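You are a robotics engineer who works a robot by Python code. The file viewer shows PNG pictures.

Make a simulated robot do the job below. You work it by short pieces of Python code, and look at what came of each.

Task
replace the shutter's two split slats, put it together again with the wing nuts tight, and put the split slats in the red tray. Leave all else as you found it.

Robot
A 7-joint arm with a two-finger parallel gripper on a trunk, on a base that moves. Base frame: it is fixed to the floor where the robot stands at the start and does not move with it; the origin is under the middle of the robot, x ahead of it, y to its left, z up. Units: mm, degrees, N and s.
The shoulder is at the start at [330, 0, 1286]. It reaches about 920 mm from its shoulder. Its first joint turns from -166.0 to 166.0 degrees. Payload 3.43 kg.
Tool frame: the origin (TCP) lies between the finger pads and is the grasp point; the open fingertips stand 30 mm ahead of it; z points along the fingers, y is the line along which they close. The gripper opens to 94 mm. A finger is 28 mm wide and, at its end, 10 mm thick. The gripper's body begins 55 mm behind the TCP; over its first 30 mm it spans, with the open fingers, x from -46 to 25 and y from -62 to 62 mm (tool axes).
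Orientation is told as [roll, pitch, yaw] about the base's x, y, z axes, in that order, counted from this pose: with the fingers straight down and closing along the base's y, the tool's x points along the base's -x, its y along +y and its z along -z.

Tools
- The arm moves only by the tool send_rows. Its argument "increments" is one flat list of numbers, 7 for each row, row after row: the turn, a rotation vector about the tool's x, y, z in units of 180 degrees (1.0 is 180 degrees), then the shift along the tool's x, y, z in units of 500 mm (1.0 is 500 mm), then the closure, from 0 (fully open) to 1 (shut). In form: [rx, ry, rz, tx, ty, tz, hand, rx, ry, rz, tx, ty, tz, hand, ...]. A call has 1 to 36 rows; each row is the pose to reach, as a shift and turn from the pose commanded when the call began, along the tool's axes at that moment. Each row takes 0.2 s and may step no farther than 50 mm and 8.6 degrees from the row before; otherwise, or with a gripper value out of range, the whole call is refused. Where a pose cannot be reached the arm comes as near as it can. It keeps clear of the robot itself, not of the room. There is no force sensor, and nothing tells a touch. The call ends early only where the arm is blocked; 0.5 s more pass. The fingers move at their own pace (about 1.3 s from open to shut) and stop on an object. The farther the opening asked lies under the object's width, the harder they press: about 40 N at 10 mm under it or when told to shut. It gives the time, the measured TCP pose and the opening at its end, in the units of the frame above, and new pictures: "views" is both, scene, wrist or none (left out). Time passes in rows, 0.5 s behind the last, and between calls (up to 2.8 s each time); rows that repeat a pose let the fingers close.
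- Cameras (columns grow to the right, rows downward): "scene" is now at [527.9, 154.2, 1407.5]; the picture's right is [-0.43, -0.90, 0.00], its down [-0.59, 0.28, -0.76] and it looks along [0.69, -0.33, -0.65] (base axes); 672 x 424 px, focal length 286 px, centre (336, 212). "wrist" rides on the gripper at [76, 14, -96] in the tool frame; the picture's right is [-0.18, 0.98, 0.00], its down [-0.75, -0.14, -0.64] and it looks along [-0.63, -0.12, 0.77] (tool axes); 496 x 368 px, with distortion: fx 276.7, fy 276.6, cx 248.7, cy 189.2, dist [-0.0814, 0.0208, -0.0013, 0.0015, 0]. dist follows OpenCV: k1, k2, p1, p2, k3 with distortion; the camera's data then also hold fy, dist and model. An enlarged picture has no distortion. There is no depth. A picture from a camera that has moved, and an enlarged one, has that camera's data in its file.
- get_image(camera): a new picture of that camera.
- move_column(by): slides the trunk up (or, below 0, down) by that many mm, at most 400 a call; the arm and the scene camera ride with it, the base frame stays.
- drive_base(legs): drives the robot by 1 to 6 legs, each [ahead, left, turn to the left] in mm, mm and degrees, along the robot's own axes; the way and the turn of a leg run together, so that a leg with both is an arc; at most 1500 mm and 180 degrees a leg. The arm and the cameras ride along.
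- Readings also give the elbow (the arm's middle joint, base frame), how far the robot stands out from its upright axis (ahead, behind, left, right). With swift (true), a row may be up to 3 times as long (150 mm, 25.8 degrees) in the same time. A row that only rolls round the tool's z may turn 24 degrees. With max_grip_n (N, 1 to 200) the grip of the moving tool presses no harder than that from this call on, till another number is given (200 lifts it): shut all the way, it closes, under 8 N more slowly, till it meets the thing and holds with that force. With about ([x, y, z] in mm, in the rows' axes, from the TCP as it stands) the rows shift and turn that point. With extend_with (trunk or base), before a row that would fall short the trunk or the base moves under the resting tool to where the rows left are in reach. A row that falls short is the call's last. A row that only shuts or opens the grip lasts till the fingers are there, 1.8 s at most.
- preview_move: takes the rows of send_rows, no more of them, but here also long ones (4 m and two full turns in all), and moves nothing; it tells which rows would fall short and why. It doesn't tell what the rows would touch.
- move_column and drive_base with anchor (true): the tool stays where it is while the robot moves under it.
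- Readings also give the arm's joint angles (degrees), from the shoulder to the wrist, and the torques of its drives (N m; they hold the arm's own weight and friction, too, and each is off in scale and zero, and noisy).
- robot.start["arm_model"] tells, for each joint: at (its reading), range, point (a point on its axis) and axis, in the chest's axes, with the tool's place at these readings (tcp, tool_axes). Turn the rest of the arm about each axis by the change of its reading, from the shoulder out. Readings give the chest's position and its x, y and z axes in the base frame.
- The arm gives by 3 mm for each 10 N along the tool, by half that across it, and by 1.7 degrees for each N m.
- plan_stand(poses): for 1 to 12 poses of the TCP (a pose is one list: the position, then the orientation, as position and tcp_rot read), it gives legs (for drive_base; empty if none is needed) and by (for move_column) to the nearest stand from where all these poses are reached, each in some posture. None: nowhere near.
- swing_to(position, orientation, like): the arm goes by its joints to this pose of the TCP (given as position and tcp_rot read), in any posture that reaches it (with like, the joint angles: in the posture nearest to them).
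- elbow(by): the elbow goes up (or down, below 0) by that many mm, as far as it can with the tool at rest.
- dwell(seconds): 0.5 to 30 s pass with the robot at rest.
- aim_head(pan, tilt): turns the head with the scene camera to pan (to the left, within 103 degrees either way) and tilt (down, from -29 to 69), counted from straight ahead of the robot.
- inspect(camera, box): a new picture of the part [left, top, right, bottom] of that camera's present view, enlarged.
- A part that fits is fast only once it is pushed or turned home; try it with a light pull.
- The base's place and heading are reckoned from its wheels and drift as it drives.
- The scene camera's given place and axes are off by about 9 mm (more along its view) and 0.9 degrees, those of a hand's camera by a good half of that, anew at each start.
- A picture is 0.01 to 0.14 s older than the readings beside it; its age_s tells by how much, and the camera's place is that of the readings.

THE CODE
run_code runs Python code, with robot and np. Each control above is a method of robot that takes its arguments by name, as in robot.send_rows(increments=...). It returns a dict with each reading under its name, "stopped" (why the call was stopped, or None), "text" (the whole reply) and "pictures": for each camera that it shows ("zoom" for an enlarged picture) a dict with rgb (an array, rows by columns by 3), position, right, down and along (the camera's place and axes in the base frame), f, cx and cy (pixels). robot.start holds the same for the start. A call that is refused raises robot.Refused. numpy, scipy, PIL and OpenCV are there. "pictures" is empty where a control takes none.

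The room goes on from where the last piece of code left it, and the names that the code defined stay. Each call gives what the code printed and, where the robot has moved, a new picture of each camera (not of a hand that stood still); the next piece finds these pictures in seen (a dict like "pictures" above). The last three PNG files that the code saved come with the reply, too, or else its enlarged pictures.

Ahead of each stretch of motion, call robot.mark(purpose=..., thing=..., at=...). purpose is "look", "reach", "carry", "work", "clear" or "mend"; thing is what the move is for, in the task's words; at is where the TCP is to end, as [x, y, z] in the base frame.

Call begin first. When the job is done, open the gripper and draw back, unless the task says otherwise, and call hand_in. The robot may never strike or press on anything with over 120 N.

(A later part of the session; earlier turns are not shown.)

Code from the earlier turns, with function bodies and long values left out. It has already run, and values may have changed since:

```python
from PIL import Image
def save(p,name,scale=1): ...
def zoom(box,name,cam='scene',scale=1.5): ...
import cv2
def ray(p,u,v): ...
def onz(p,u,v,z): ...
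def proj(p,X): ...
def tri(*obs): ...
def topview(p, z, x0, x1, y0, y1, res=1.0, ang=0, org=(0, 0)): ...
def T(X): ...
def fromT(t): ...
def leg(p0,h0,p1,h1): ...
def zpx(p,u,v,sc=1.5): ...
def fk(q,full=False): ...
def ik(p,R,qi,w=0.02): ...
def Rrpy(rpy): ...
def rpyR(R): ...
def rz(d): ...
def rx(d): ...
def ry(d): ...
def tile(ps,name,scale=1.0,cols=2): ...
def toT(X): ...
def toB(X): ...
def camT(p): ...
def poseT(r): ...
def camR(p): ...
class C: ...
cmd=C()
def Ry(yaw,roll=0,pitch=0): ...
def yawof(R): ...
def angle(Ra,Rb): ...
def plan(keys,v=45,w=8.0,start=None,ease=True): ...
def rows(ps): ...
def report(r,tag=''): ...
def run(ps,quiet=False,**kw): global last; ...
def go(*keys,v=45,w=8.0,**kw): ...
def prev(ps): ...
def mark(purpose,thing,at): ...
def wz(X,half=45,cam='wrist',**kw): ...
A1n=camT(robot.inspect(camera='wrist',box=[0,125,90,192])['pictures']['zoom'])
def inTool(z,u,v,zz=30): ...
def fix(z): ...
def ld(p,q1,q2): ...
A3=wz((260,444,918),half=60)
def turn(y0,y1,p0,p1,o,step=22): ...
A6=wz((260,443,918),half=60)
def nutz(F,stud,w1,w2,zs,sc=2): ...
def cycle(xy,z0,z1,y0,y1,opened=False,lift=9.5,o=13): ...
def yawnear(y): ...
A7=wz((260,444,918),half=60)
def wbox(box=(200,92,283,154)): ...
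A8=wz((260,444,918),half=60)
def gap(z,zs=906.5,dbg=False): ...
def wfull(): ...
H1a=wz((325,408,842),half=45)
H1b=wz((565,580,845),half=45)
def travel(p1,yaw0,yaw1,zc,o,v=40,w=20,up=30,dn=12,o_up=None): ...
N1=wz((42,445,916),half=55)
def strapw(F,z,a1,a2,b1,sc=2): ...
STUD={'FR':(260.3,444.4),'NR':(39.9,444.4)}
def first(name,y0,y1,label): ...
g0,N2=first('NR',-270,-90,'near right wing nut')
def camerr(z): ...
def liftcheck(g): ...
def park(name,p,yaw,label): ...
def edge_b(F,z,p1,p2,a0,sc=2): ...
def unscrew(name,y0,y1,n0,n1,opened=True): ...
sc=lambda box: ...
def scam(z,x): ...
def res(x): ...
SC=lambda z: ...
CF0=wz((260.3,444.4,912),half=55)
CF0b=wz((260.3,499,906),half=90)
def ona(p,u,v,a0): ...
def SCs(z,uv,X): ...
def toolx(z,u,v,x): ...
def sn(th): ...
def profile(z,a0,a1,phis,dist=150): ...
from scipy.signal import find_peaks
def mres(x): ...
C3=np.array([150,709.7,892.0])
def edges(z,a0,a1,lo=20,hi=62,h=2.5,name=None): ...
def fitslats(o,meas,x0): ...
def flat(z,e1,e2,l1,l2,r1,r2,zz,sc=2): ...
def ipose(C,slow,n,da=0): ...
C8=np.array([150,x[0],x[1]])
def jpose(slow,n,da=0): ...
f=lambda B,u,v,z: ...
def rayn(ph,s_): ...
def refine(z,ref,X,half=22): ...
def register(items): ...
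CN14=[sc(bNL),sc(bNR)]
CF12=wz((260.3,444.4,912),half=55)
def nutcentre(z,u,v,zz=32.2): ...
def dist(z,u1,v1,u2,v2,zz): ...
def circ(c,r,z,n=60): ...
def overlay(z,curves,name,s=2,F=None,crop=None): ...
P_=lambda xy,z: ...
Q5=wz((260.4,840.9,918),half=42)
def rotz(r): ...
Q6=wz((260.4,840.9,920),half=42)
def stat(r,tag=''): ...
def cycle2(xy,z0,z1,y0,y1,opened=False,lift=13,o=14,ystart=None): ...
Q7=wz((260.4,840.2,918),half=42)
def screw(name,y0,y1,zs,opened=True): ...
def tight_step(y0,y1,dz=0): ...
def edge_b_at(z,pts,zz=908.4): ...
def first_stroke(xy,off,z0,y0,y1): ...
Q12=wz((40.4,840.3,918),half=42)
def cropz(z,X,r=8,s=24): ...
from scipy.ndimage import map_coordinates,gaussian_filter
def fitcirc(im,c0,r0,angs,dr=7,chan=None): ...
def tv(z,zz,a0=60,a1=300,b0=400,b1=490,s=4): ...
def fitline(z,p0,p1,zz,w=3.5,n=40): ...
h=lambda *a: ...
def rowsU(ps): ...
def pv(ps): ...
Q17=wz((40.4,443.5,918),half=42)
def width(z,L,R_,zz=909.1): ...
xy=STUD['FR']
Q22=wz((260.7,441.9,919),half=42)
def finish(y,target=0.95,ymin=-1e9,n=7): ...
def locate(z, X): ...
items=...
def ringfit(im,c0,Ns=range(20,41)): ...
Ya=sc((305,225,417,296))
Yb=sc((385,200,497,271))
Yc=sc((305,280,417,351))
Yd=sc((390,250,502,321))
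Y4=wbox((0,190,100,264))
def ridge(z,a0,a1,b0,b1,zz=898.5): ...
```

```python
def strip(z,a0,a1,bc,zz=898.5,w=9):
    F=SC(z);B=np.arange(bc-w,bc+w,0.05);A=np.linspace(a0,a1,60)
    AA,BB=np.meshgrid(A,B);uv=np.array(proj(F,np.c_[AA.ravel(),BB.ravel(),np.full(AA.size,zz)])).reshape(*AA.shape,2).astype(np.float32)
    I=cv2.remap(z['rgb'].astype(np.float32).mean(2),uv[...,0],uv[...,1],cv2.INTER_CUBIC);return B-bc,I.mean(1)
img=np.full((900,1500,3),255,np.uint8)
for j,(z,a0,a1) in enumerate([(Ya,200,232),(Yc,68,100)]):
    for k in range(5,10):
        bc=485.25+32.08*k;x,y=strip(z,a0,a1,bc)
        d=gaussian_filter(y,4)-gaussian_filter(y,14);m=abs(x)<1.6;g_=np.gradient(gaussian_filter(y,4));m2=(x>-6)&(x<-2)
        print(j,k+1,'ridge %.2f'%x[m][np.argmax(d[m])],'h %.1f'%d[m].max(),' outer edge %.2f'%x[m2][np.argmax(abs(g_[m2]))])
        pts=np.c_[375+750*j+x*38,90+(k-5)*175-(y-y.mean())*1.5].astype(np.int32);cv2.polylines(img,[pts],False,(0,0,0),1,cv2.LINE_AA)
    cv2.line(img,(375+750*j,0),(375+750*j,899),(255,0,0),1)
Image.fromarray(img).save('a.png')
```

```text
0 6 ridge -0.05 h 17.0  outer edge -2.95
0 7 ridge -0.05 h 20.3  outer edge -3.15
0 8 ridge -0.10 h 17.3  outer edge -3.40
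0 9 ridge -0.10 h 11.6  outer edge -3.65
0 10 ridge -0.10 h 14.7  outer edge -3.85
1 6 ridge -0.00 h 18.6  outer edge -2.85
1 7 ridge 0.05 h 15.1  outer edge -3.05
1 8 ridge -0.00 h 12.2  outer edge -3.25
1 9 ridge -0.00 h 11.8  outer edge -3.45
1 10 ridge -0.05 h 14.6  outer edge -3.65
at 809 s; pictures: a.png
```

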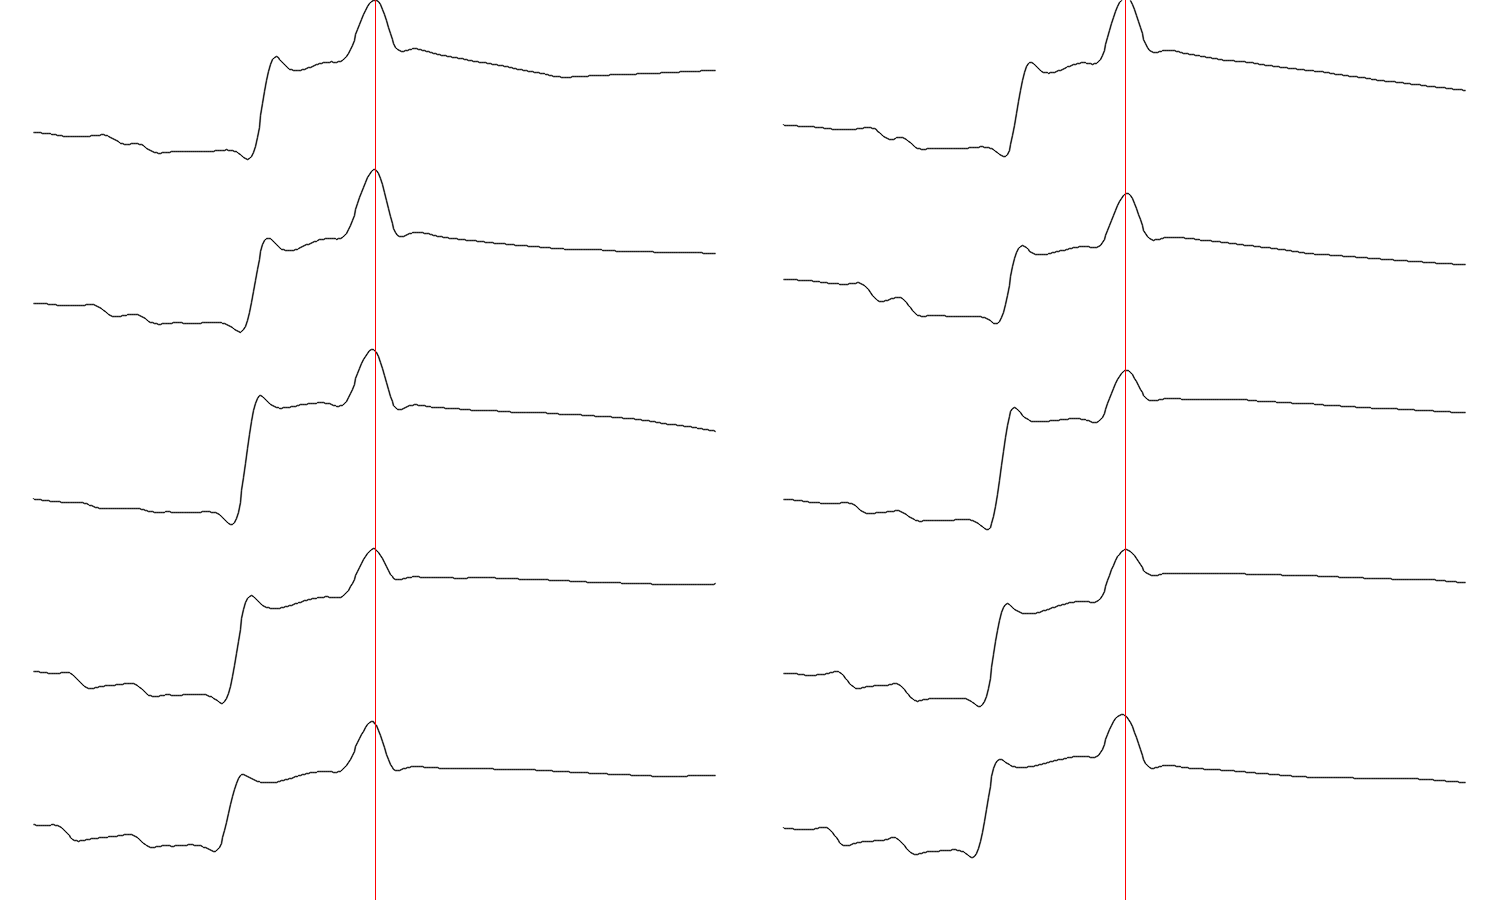

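```python
for n in ['CF0','CF0b','CF1','CF2','CF9','CF10','CF11','CF12','CN0','CN0b','CN12','CN13','CN14','g0','G']:
    z=globals().get(n);L_=z if isinstance(z,list) else [z]
    print(n,[(q['cmd'][0].tolist(),round(yawof(q['cmd'][1])),q['f']) if isinstance(q,dict) and 'cmd' in q else type(q).__name__ for q in L_])
tile([H1a,H1b,CF0,CF0b],'a.png',1.7)
```

```text
CF0 [([260.3, 499.0, 946.0], 90, 1166.6)]
CF0b [([260.3, 499.0, 946.0], 90, 746.5)]
CF1 [([260.0, 499.0, 931.5], 90, 1156.1)]
CF2 [([260.0, 499.0, 939.5], 90, 1153.8)]
CF9 [([260.3, 499.0, 955.0], 90, 1166.6)]
CF10 [([260.918528890614, 497.51929217182544, 941.6], 90, 1170.1)]
CF11 [([260.918528890614, 497.51929217182544, 929.6], 90, 1172.5)]
CF12 [([260.918528890614, 497.51929217182544, 929.6], 90, 1157.3)]
CN0 [([40.2, 785.5, 946.0], -90, 1166.6)]
CN0b [([40.2, 785.5, 946.0], -90, 745.0)]
CN12 ['dict', 'dict']
CN13 ['dict', 'dict']
CN14 ['dict', 'dict']
g0 [([260.4, 840.5, 966.0], 90, 1612.2)]
G ['ndarray']
at 809 s; pictures: a.png
```

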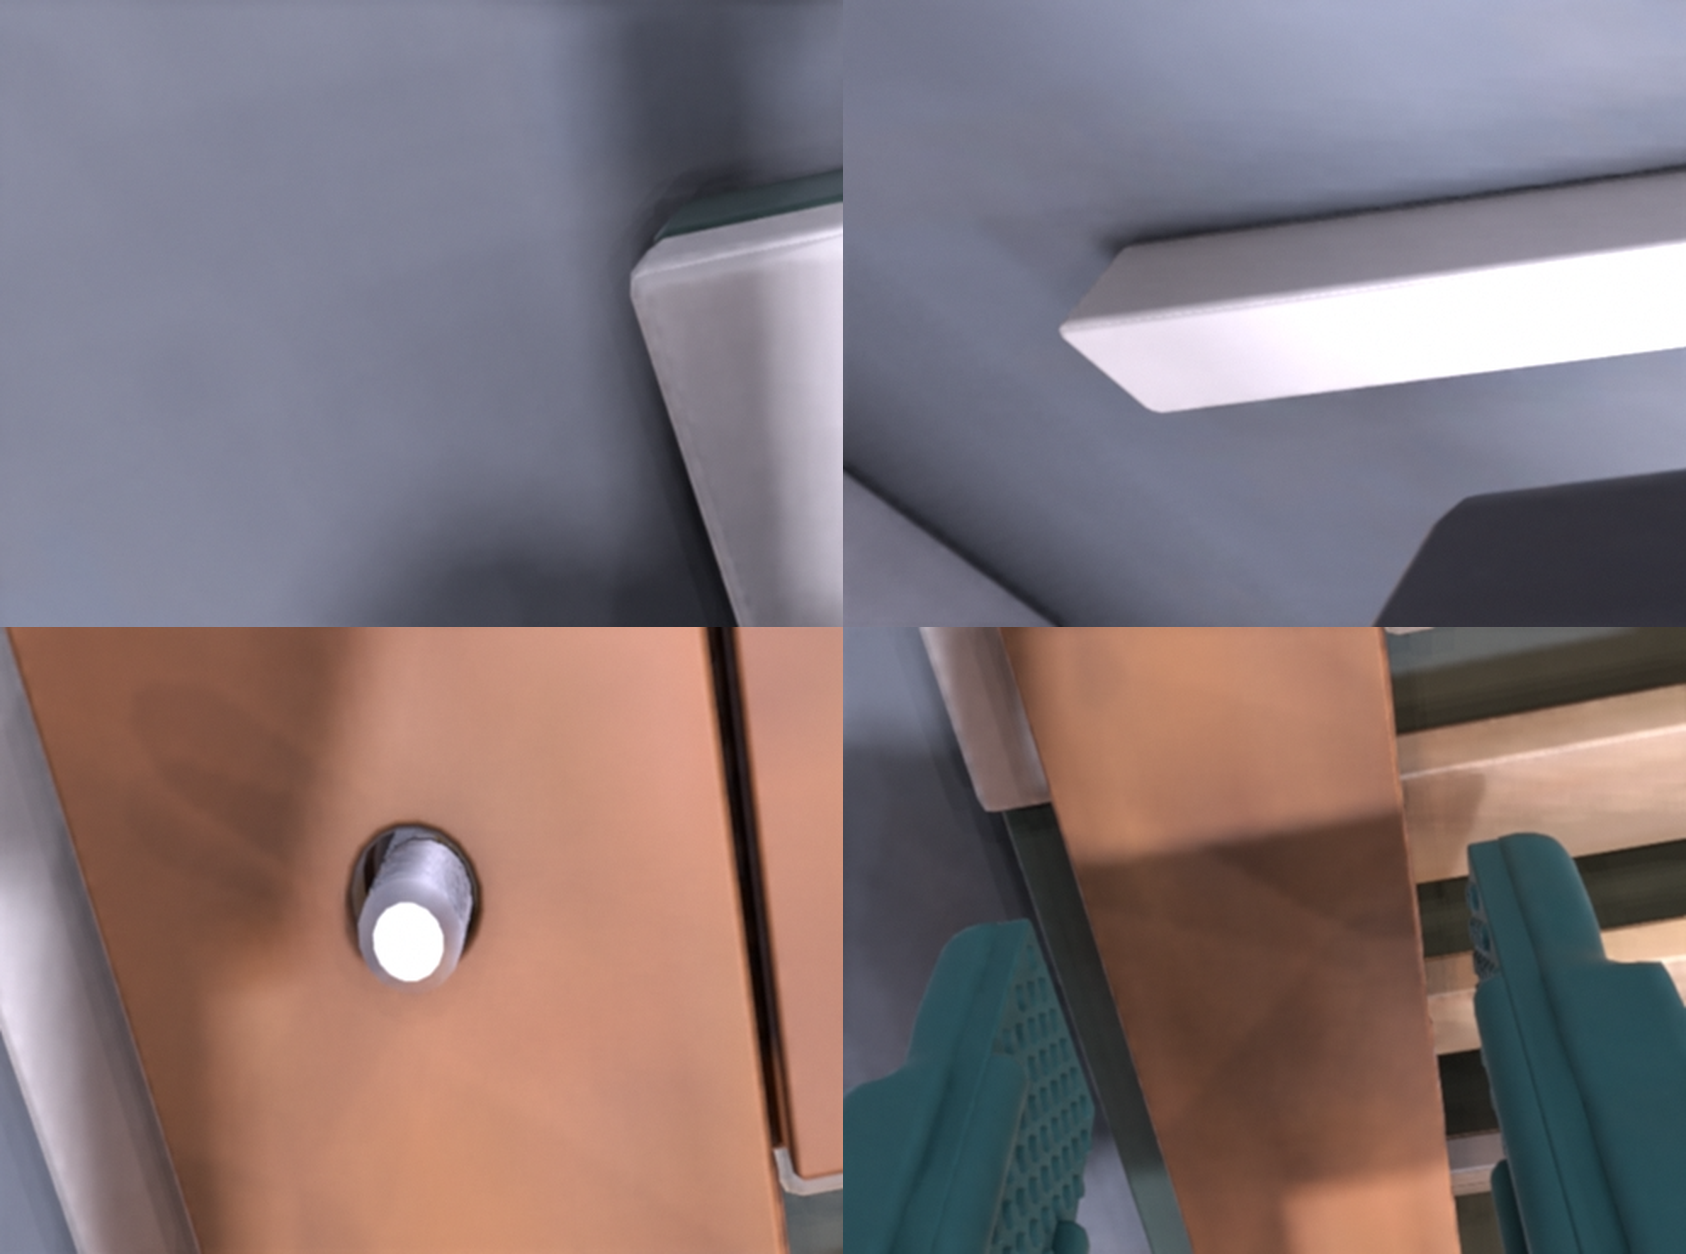

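```python
more={'FR-1':(A6,(260.3,444.4,916.5)),'NR-1':(N2,(39.9,444.4,916.5)),'FRa3':(A3,(260.3,443.5,916)),'FRa1':(A1n if isinstance(globals().get('A1n'),dict) and 'cmd' in A1n else A3,(260.3,443.5,916))}
outs=[]
def standout(z,X,cs=None):
    im=cropz(z,X);cs=cs or locate(z,X)
    c1,r1,e1=fitcirc(im,cs,49,np.arange(0,360,6));c1,r1,e1=fitcirc(im,c1,r1,np.arange(0,360,6))
    c,N,s=ringfit(im,c1+[3,-13],Ns=(24,))
    F=fix(z);R=z['cmd'][1];tn=((F['position']-np.array(X))@R[:,0])/(F['position'][2]-X[2])
    im=im.copy()
    for cc,rr2 in((c1,r1),(c,92)): cv2.circle(im,tuple(np.round(cc*16).astype(int).tolist()),int(rr2*16),(255,0,0),1,cv2.LINE_AA,4)
    return 'r %.1f score %.2f dx %.1f dy %.1f tn %.3f s %.2f'%(r1,s,c1[0]-c[0],c1[1]-c[1],tn,(c1[1]-c[1])/24/tn),im
for n,(z,X) in list(more.items())[:3]:
    t_,im=standout(z,X);print(n,t_);outs.append(im)
Y5=wz((260.7,441.9,917),half=26);t_,im=standout(Y5,(260.7,441.9,917.3));print('FR now',t_);outs.append(im)
tile(outs,'a.png',1,cols=4);tile([N1,N2,A6,A7],'b.png',1.6)
```

```text
FR-1 r 48.3 score 0.07 dx -8.2 dy 5.2 tn 0.602 s 0.36
NR-1 r 47.9 score 0.09 dx 3.5 dy 6.5 tn 0.590 s 0.46
FRa3 r 47.9 score 0.06 dx 2.8 dy 15.0 tn 0.587 s 1.06
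FR now r 48.2 score 0.23 dx -3.5 dy 15.2 tn 0.586 s 1.08
at 809 s; pictures: a.png, b.png
```

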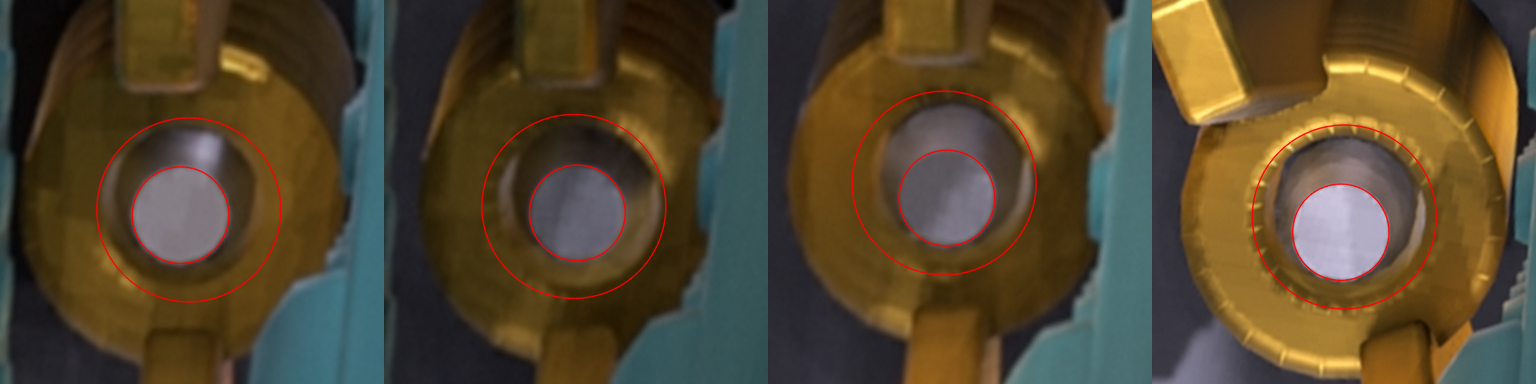

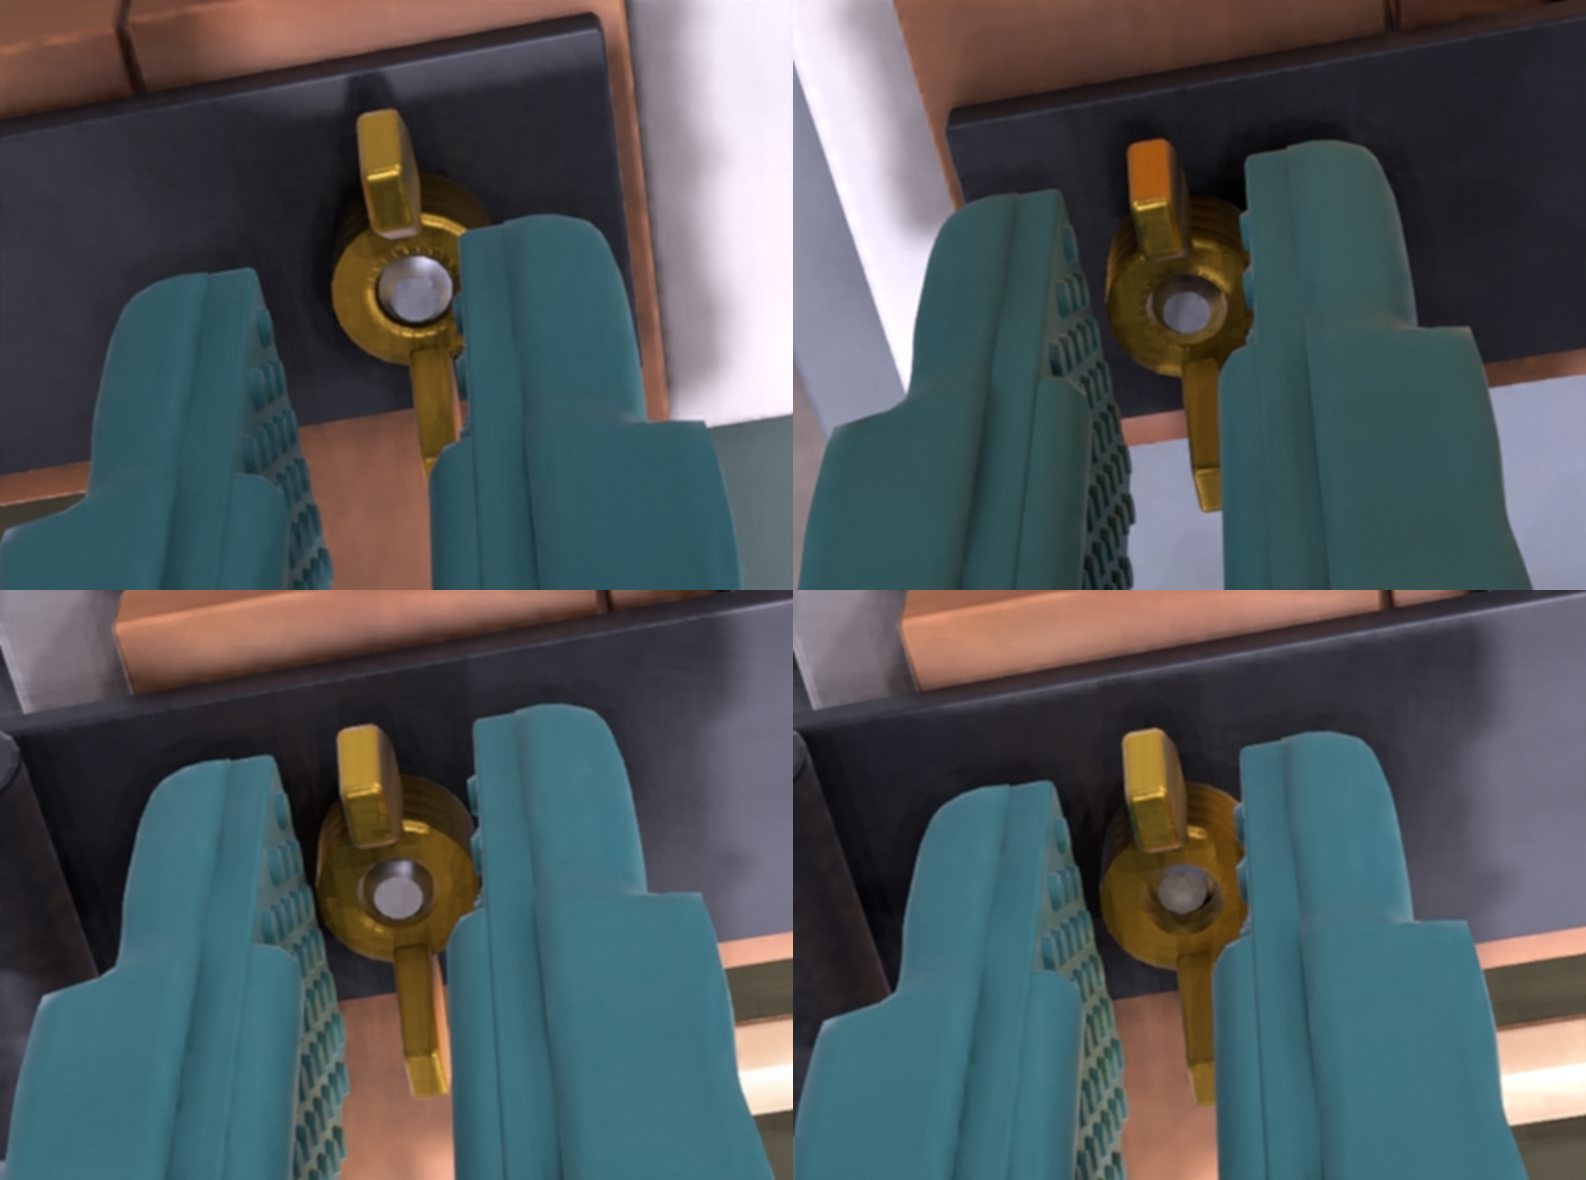

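```python
mark('mend','far-right wing nut',P_(xy,950.8))
q=cmd.p.copy()
r=run(turn(-130,-107,q,q,17,step=15)+[(q,Ry(-107),0)],quiet=True);g,ez=stat(r)
assert 1.2<r['opening']<3.2
r=tight_step(-107,-101);r=tight_step(-101,-92);r=tight_step(-92,-57)
g,ez=stat(r);save(g,'a.png',1.5)
```

```text
open 2.5 ez -0.9 rz 0.0 [-14, 82, 123, 103, -72, -60, 20] tq 0.33 t 810.8
yaw -101 open 2.0 rz 0.0 tq 0.15 t 811.6
yaw -92 open 2.0 rz 0.1 tq 0.15 t 812.3
yaw -57 open 2.0 rz 0.0 tq 0.24 t 813.2
 open 2.0 ez -1.0 rz 0.0 [-18, 77, 118, 104, -69, -67, -27] tq 0.24 t 813.2
at 813 s; pictures: scene, wrist, a.png
```

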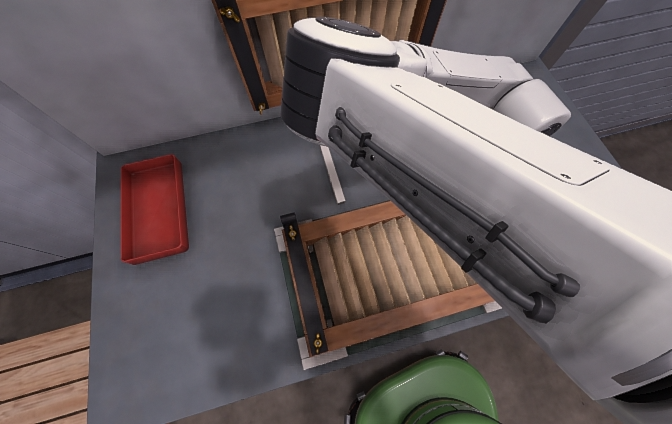

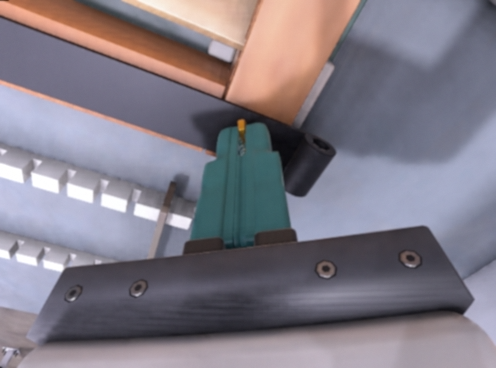

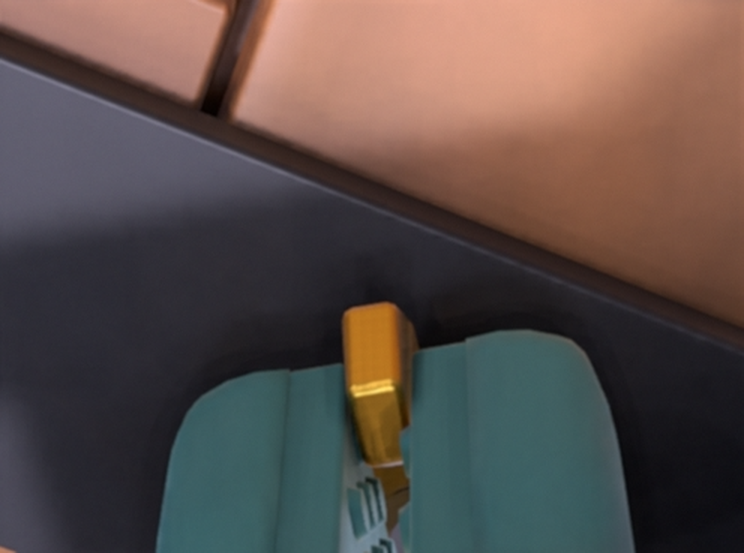

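```python
y=-57
for y1 in (-85,-96,-104,-110,-116):
    r=tight_step(y,y1);y=y1
    if r['opening']>3.0: break
g,ez=stat(r);save(g,'a.png',1.5)
```

```text
yaw -85 open 2.0 rz 0.4 tq 0.33 t 814.6
yaw -96 open 2.0 rz 0.4 tq 0.55 t 815.4
yaw -104 open 2.0 rz 0.4 tq 0.59 t 816.1
yaw -110 open 2.4 rz 1.4 tq 1.1 t 816.8
yaw -116 open 4.6 rz 2.5 tq 1.67 t 817.4
 open 4.6 ez -0.6 rz 2.5 [-14, 83, 124, 104, -73, -60, 26] tq 1.67 t 817.4
at 817 s; pictures: scene, wrist, a.png
```

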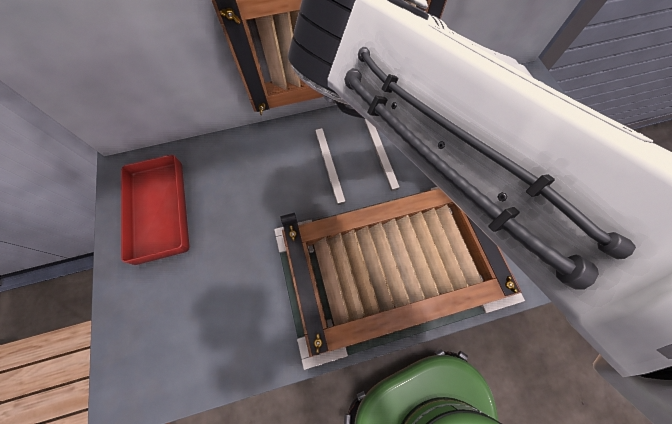

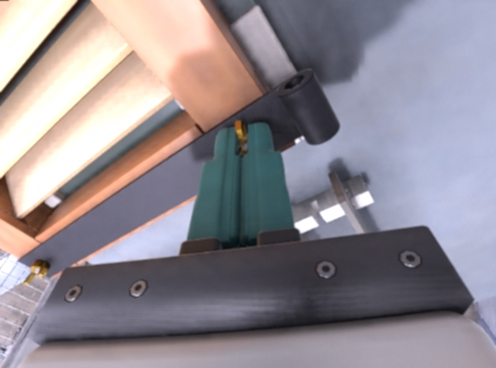

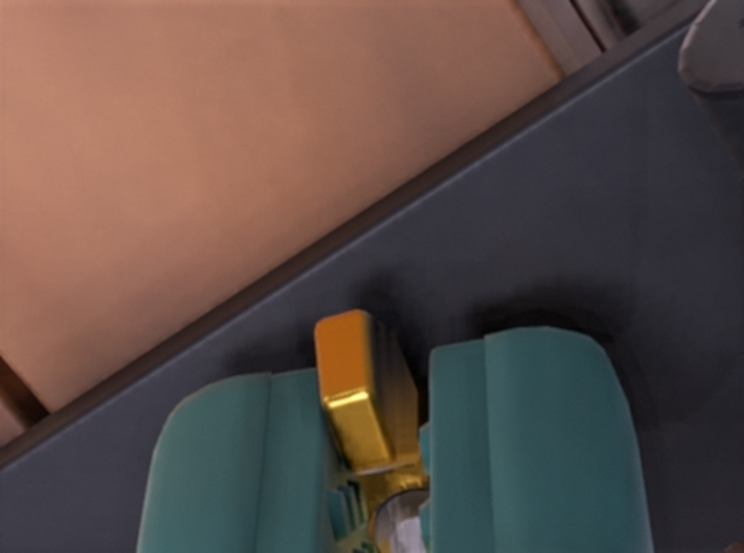

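```python
first={'FL180':(Q5,(260.4,839.6,920)),'NL180':(Q12,(40.4,840.3,920.3)),'NR200':(Q17,(40.4,443.5,921)),'FR180':(Q22,(260.7,441.9,922.3)),'FL705':(Q6,(260.8,838.7,918.9)),'FL900':(Q7,(260.6,840.2,918.3)),'FRrem900':(A7,(260.3,444.4,918.5)),'FRrem1440':(A8,(260.3,444.4,920))}
outs=[]
for n,(z,X) in first.items():
    im=cropz(z,X).astype(float);im=np.clip((im/np.percentile(im[100:300,100:300],99))**0.7*255,0,255).astype(np.uint8)
    for k in range(0,384,24): im[k,:8]=255;im[:8,k]=255
    outs.append(im)
tile(outs,'a.png',1,cols=4)
```

```text
at 817 s; pictures: a.png
```

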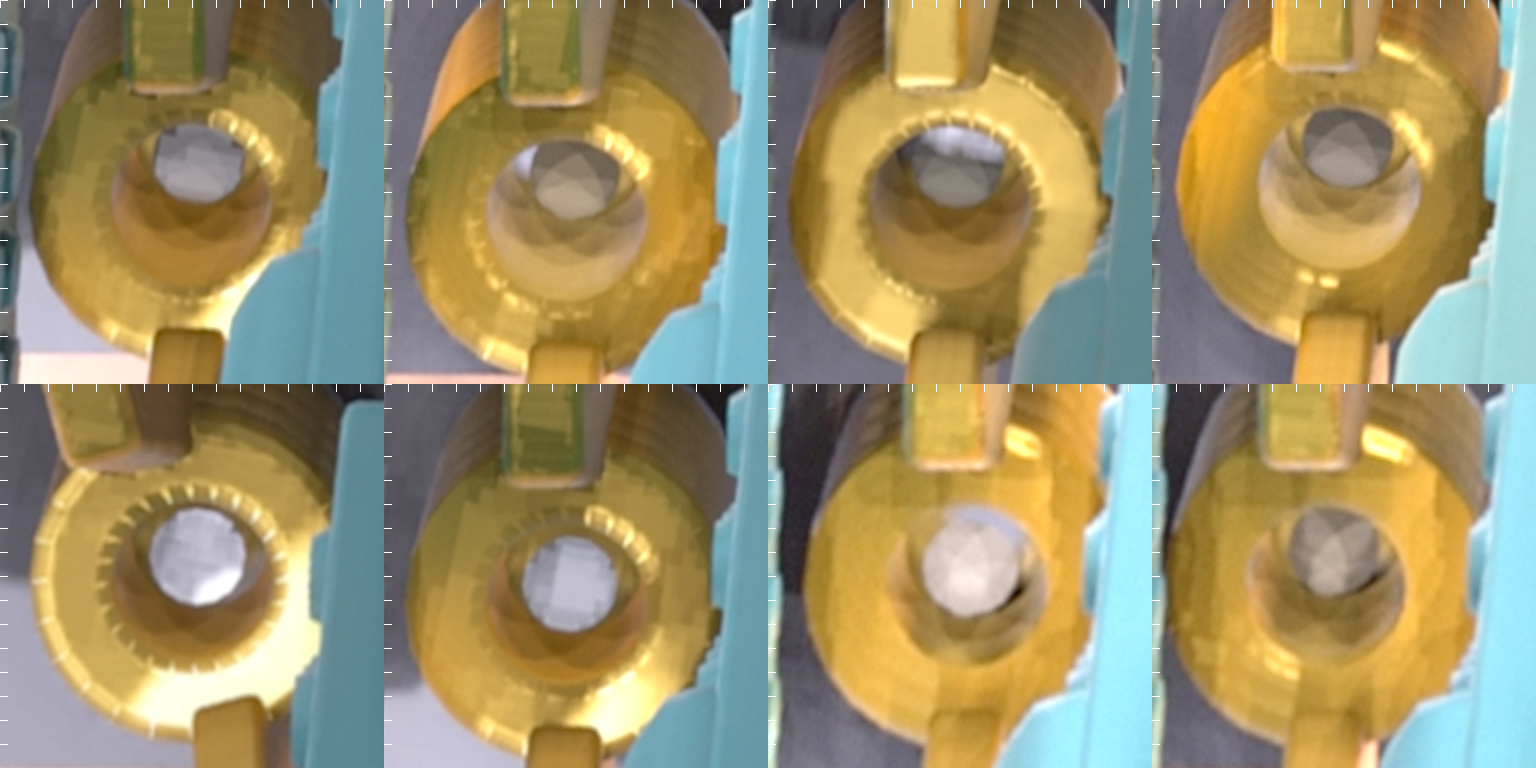

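```python
mark('clear','far-right wing nut',P_(xy,974))
run([(cmd.p.copy(),cmd.R,15)],quiet=True)
Y6=wz((260.7,441.9,917),half=30);F=fix(Y6)
t=np.array([260.8,838.4,964.]);mark('mend','far-left wing nut',[260.8,838.4,950.2])
ps=travel(t,-116,-2,976,14,v=42,w=8.4)
assert pv(ps)
run(ps,swift=True)
Y7=wz((260.8,838.4,917),half=36);save(Y6,'b.png',1.5);save(Y7,'a.png',2);print(camerr(Y7))
```

```text
19 every row is in reach
 t 823.6 cmd [260.8 838.4 964. ] err [-2.66  1.03 -0.1 ] rot [0.31 0.19 0.3 ] open 14.1 q [-80, 72, 110, 99, -68, -74, -15] chz 1399.5 
[-1.41  1.61  0.42]
at 824 s; pictures: scene, wrist, b.png, a.png
```

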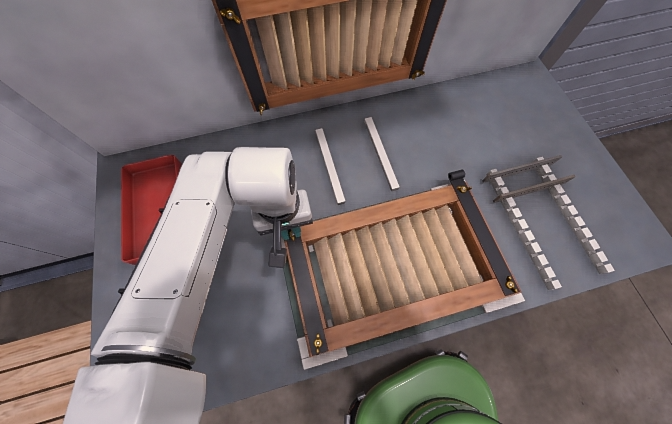

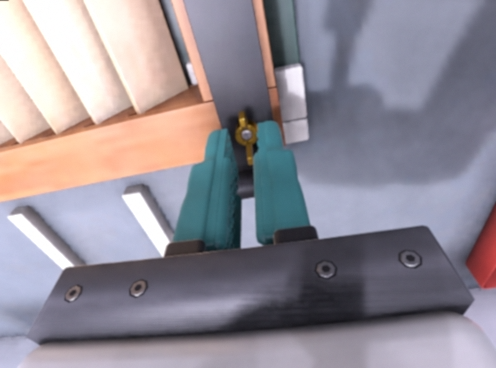

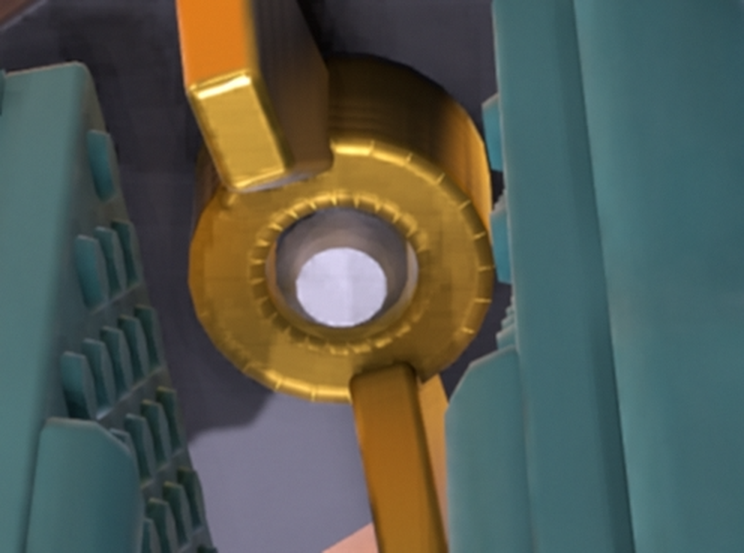

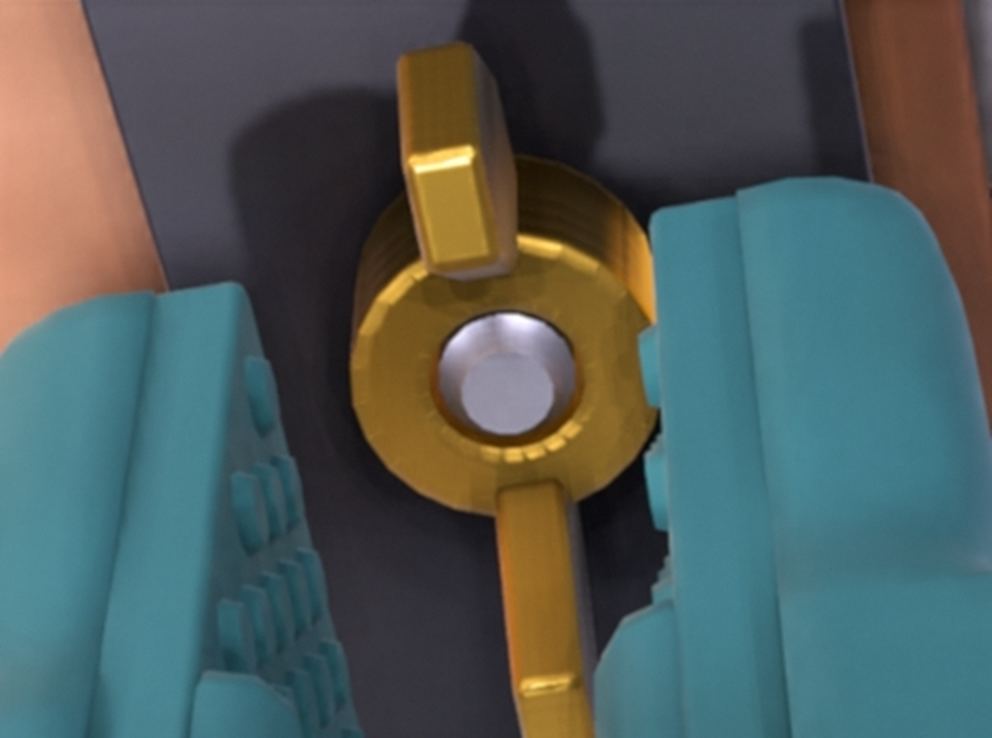

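```python
width(Y7,(h(83,5),h(166,283)),(h(842,5),h(870,170)),zz=908.0)
F=fix(Y7)
for dz in (0,1,2):
    s_=onz(F,507/2,394/2,917.2+dz);w1=onz(F,442/2,158/2,924.2+dz);w2=onz(F,548/2,683/2,924.2+dz);print(dz,s_,w1,w2,np.degrees(np.arctan2(*(w2-w1)[[1,0]])))
s_=onz(F,507/2,394/2,918.2)
Y7z=wz(s_,half=24)
outs=[]
for n,z,X in [('FL',Y7,(s_[0],s_[1],916)),('FLz',Y7z,(s_[0],s_[1],916)),('FR',Y6,(260.7,441.9,917.3))]:
    t_,im=standout(z,X);print(n,t_);outs.append(im)
tile(outs,'a.png',1.3,cols=3)
```

```text
at a=252.3: 822.83  ang -0.39  span 13 res 0.01 | at a=256.7: 854.43  ang -1.01  span 8 res 0.01 | width 31.59999999999991
0 [262.95 837.68 917.2 ] [248.45 838.43 924.2 ] [273.31 837.17 924.2 ] -2.8970782112467344
1 [262.41 837.81 918.2 ] [247.98 838.56 925.2 ] [272.66 837.31 925.2 ] -2.8970782112470506
2 [261.87 837.94 919.2 ] [247.52 838.69 926.2 ] [272.02 837.45 926.2 ] -2.897078211246842
FL r 48.3 score 0.17 dx -2.8 dy 16.2 tn 0.539 s 1.26
FLz r 48.1 score 0.20 dx -2.8 dy 15.2 tn 0.539 s 1.18
FR r 47.9 score 0.25 dx -3.2 dy 14.2 tn 0.586 s 1.01
at 824 s; pictures: a.png
```

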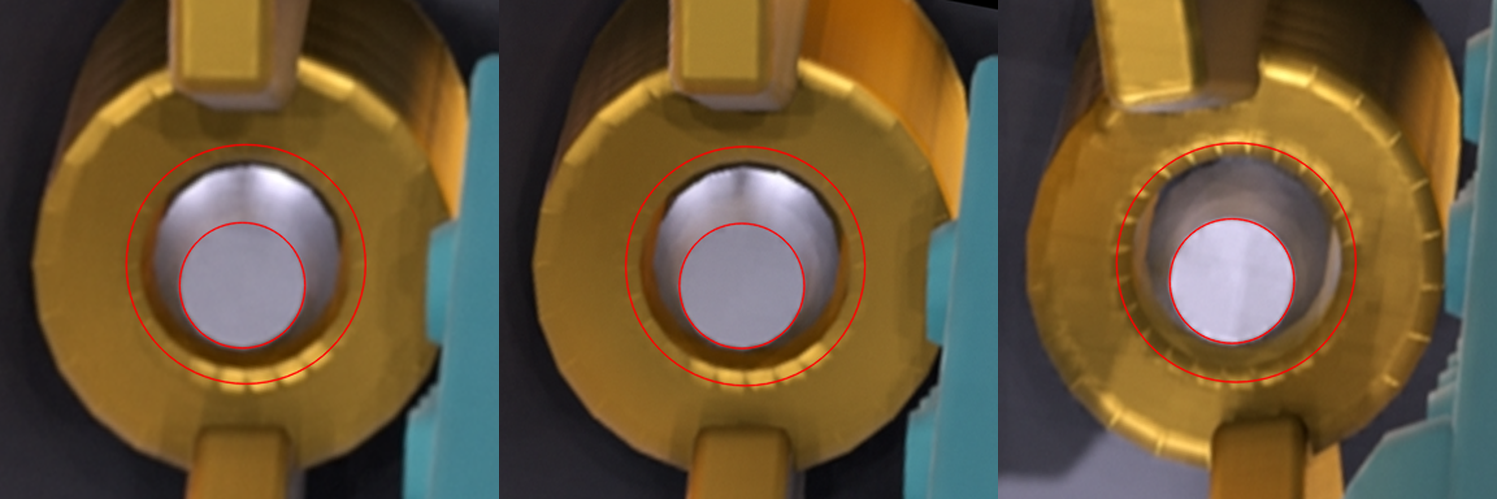

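```python
STUD['FL']=(262.1,838.0);xy=STUD['FL'];q=P_(xy,949.4)
ps=plan([(q+[0,0,4],Ry(-3),14,7),(q,None,14,4)]);ps.append((q,Ry(-3),0))
r=run(ps,quiet=True);g,ez=stat(r)
assert 1.2<r['opening']<3.3
r=tight_step(-3,5);r=tight_step(5,60,0.15);r=tight_step(60,125,0.2)
y=125
for y1 in (88,72,56,40):
    r=tight_step(y,y1,-0.05);y=y1
    if r['opening']>3.0 or r['joint torques'][6]>1.2: break
g,ez=stat(r);save(g,'a.png',1.5)
```

```text
open 2.0 ez 0.1 rz 0.6 [-80, 71, 111, 98, -67, -73, -14] tq 0.31 t 825.6
yaw 5 open 2.7 rz -1.9 tq -0.7 t 826.3
yaw 60 open 2.2 rz -0.4 tq 0.01 t 827.5
yaw 125 open 2.1 rz 0.6 tq 0.37 t 828.9
yaw 88 open 2.1 rz 0.4 tq 0.27 t 830.5
yaw 72 open 2.2 rz 0.6 tq 0.54 t 831.4
yaw 56 open 2.2 rz 1.1 tq 0.82 t 832.2
yaw 40 open 2.2 rz 1.0 tq 0.98 t 833.0
 open 2.2 ez 0.5 rz 1.0 [-82, 65, 106, 98, -62, -80, -54] tq 0.98 t 833.0
at 833 s; pictures: scene, wrist, a.png
```

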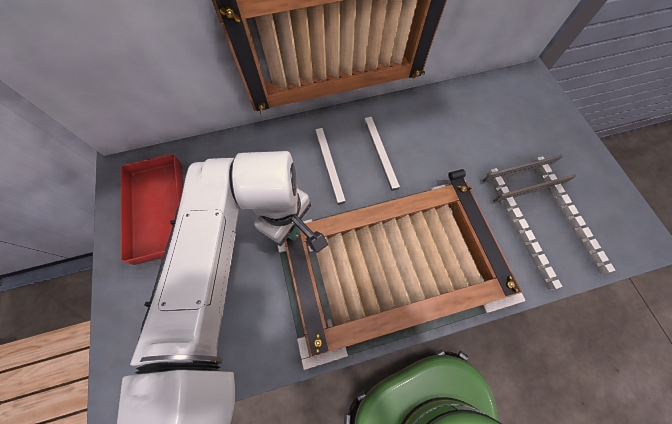

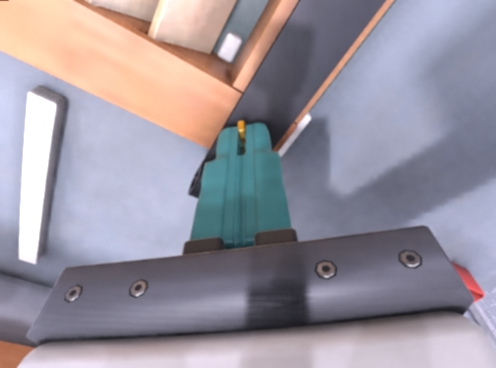

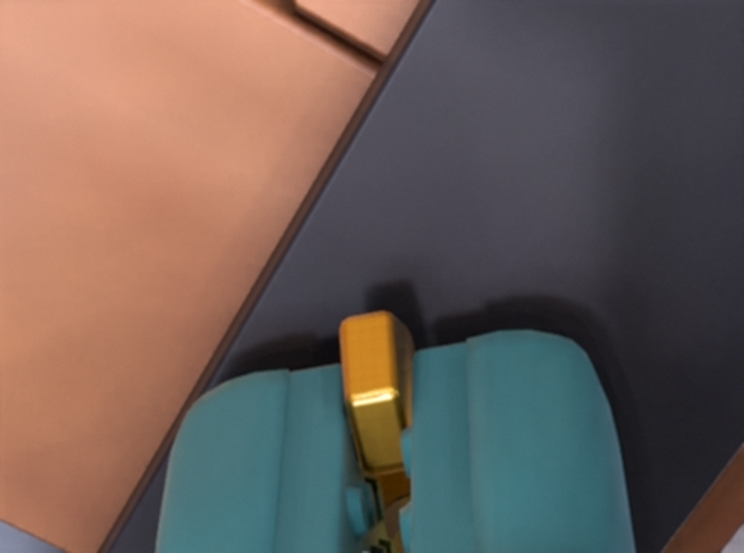

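```python
r=tight_step(40,90,0.1)
def unscrew2(name,y0,y1,zs,opened=False):
    xy=STUD[name]
    for i,z in enumerate(zs):
        r=run(cycle2(xy,z,z+0.5,y0,y1,opened=(opened and i==0),ystart=y1),quiet=True)
        g,ez=stat(r,round(z,1))
        if not 1.2<r['opening']<3.2 or abs(rotz(r))>1.4 or ez>4: print('odd');raise RuntimeError('odd')
    return g
g=unscrew2('FL',-90,90,[max(949.4,948.7+0.5*n) for n in range(9)]);save(g,'a.png',1.5)
```

```text
yaw 90 open 2.1 rz -0.4 tq 0.25 t 834.1
949.4 open 2.1 ez 2.0 rz 0.2 [-85, 57, 99, 99, -56, -88, -98] tq 0.26 t 840.3
949.4 open 2.1 ez 2.7 rz 0.2 [-86, 57, 98, 99, -56, -88, -98] tq 0.28 t 846.5
949.7 open 2.1 ez 2.1 rz 0.1 [-86, 56, 98, 99, -55, -89, -97] tq 0.36 t 852.8
950.2 open 2.1 ez 0.6 rz 0.2 [-86, 55, 97, 99, -54, -90, -96] tq 0.32 t 858.9
950.7 open 2.1 ez 2.5 rz 0.7 [-86, 54, 96, 99, -54, -91, -96] tq 0.19 t 865.0
951.2 open 2.1 ez 2.0 rz 0.6 [-87, 53, 95, 100, -53, -92, -96] tq 0.33 t 871.3
951.7 open 2.1 ez 2.3 rz 0.5 [-87, 52, 95, 100, -52, -93, -95] tq 0.31 t 877.6
952.2 open 2.1 ez 2.9 rz 0.4 [-87, 52, 94, 100, -52, -93, -95] tq 0.32 t 883.9
952.7 open 2.1 ez 2.4 rz 0.7 [-87, 51, 93, 100, -51, -94, -94] tq 0.35 t 890.2
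at 890 s; pictures: scene, wrist, a.png
```

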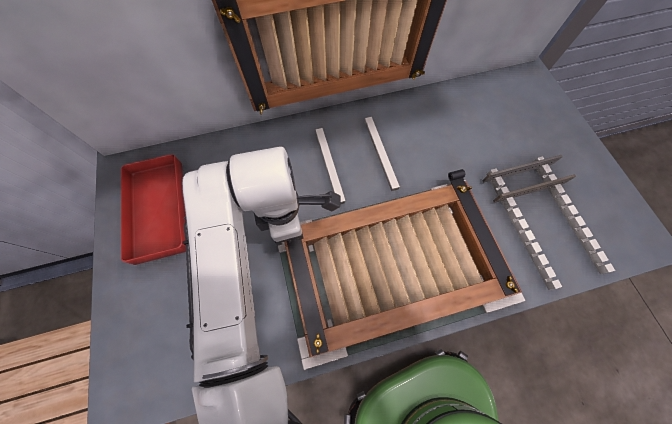

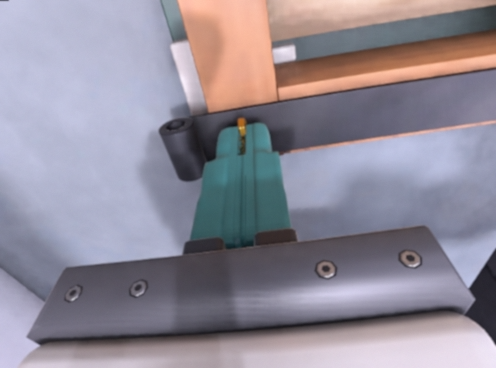

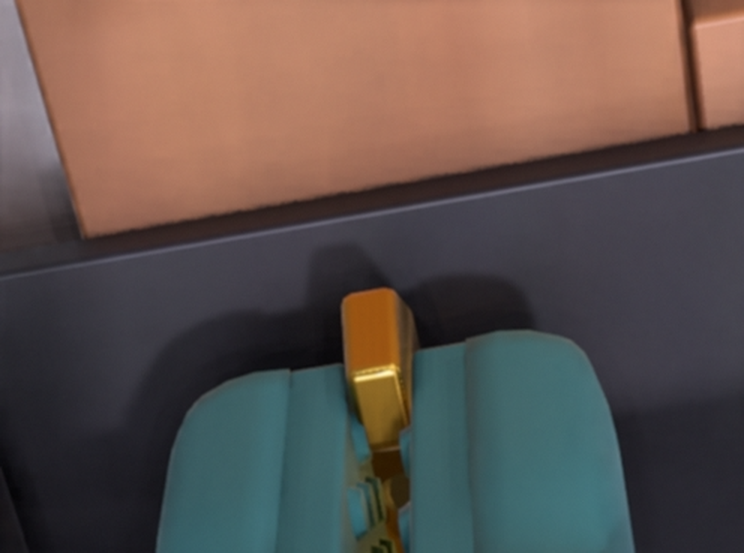

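```python
g=unscrew2('FL',-90,90,[953.0])
m0=gap(g);go((cmd.p+[0,0,3.5],None,None),quiet=True);g2=wbox((200,86,283,148));m1=gap(g2)
print(m0,m1,'rose',m1[0]-m0[0],camerr(g2),poseT(last)[0]-cmd.p);tile([g,g2],'a.png',1.5)
```

```text
953.0 open 2.1 ez 2.7 rz 0.4 [-87, 50, 92, 100, -50, -95, -93] tq 0.41 t 897.2
(np.float64(18.606593154253915), np.float64(16.69999378948023)) (np.float64(17.967759962498803), np.float64(14.783095307088388)) rose -0.6388331917551113 [-1.85  0.16 -0.05] [-1.99  0.06 -0.4 ]
at 898 s; pictures: scene, wrist, a.png
```

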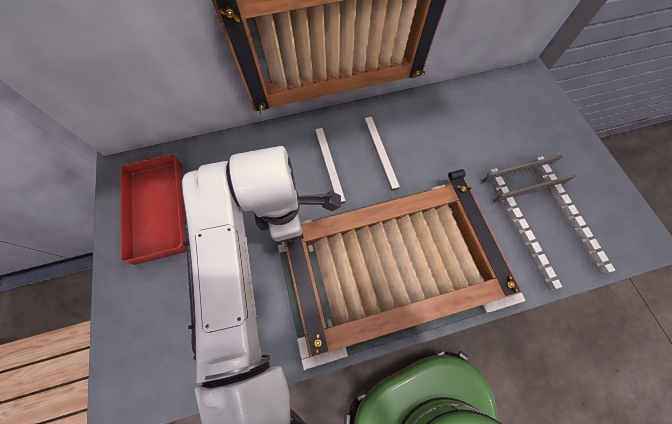

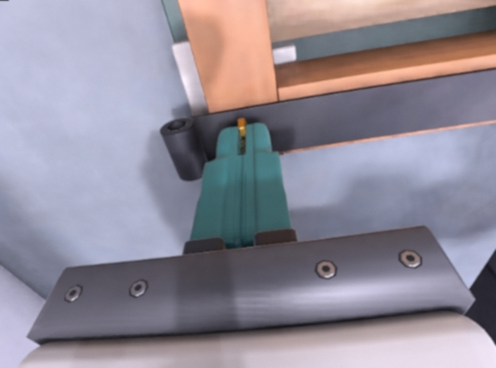

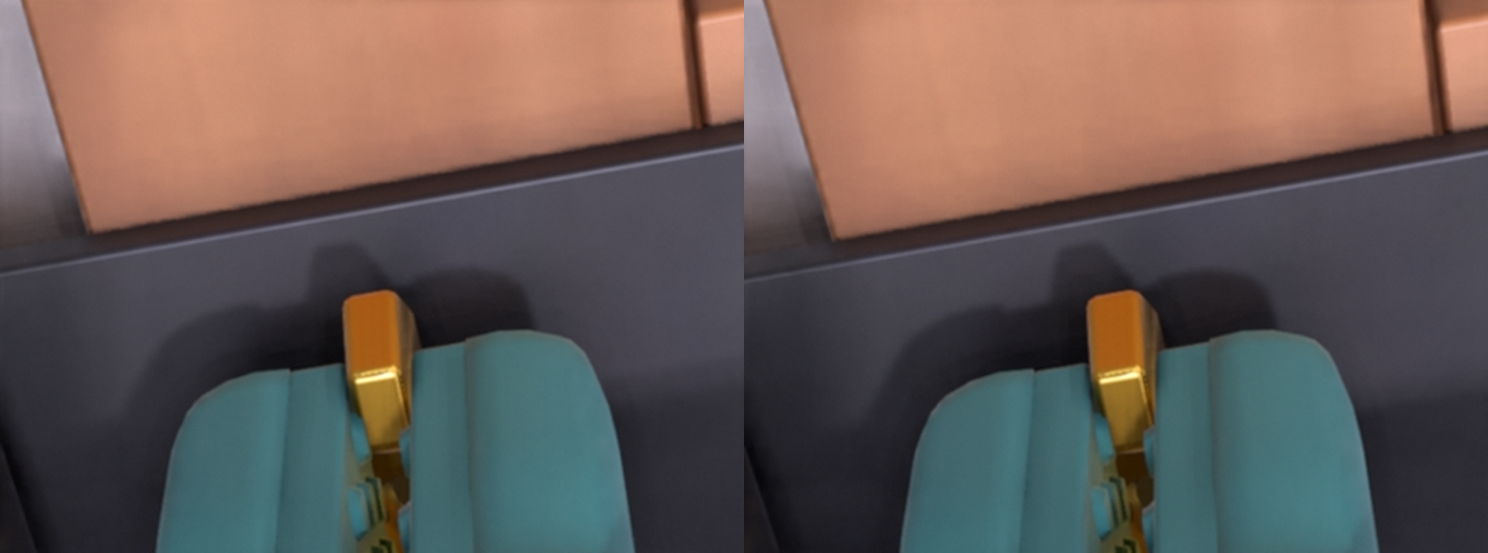

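```python
r=run(cycle2(xy,953.3,956.3,-90,90,ystart=90),quiet=True);g,ez=stat(r)
m0=gap(g);go((cmd.p+[0,0,3.0],None,None),quiet=True);g2=wbox((200,86,283,148));m1=gap(g2)
print(m0,m1,'rose',m1[0]-m0[0],camerr(g2),poseT(last)[0]-cmd.p);tile([g,g2],'a.png',1.5)
```

```text
open 2.1 ez 0.1 rz 0.2 [-87, 50, 92, 101, -49, -96, -93] tq 0.42 t 903.9
(np.float64(19.37363217142297), np.float64(15.196609166172493)) (np.float64(20.649815833435014), np.float64(14.394799102073307)) rose 1.2761836620120448 [-3.14  0.8   0.41] [-1.43  0.13  1.3 ]
at 904 s; pictures: scene, wrist, a.png
```

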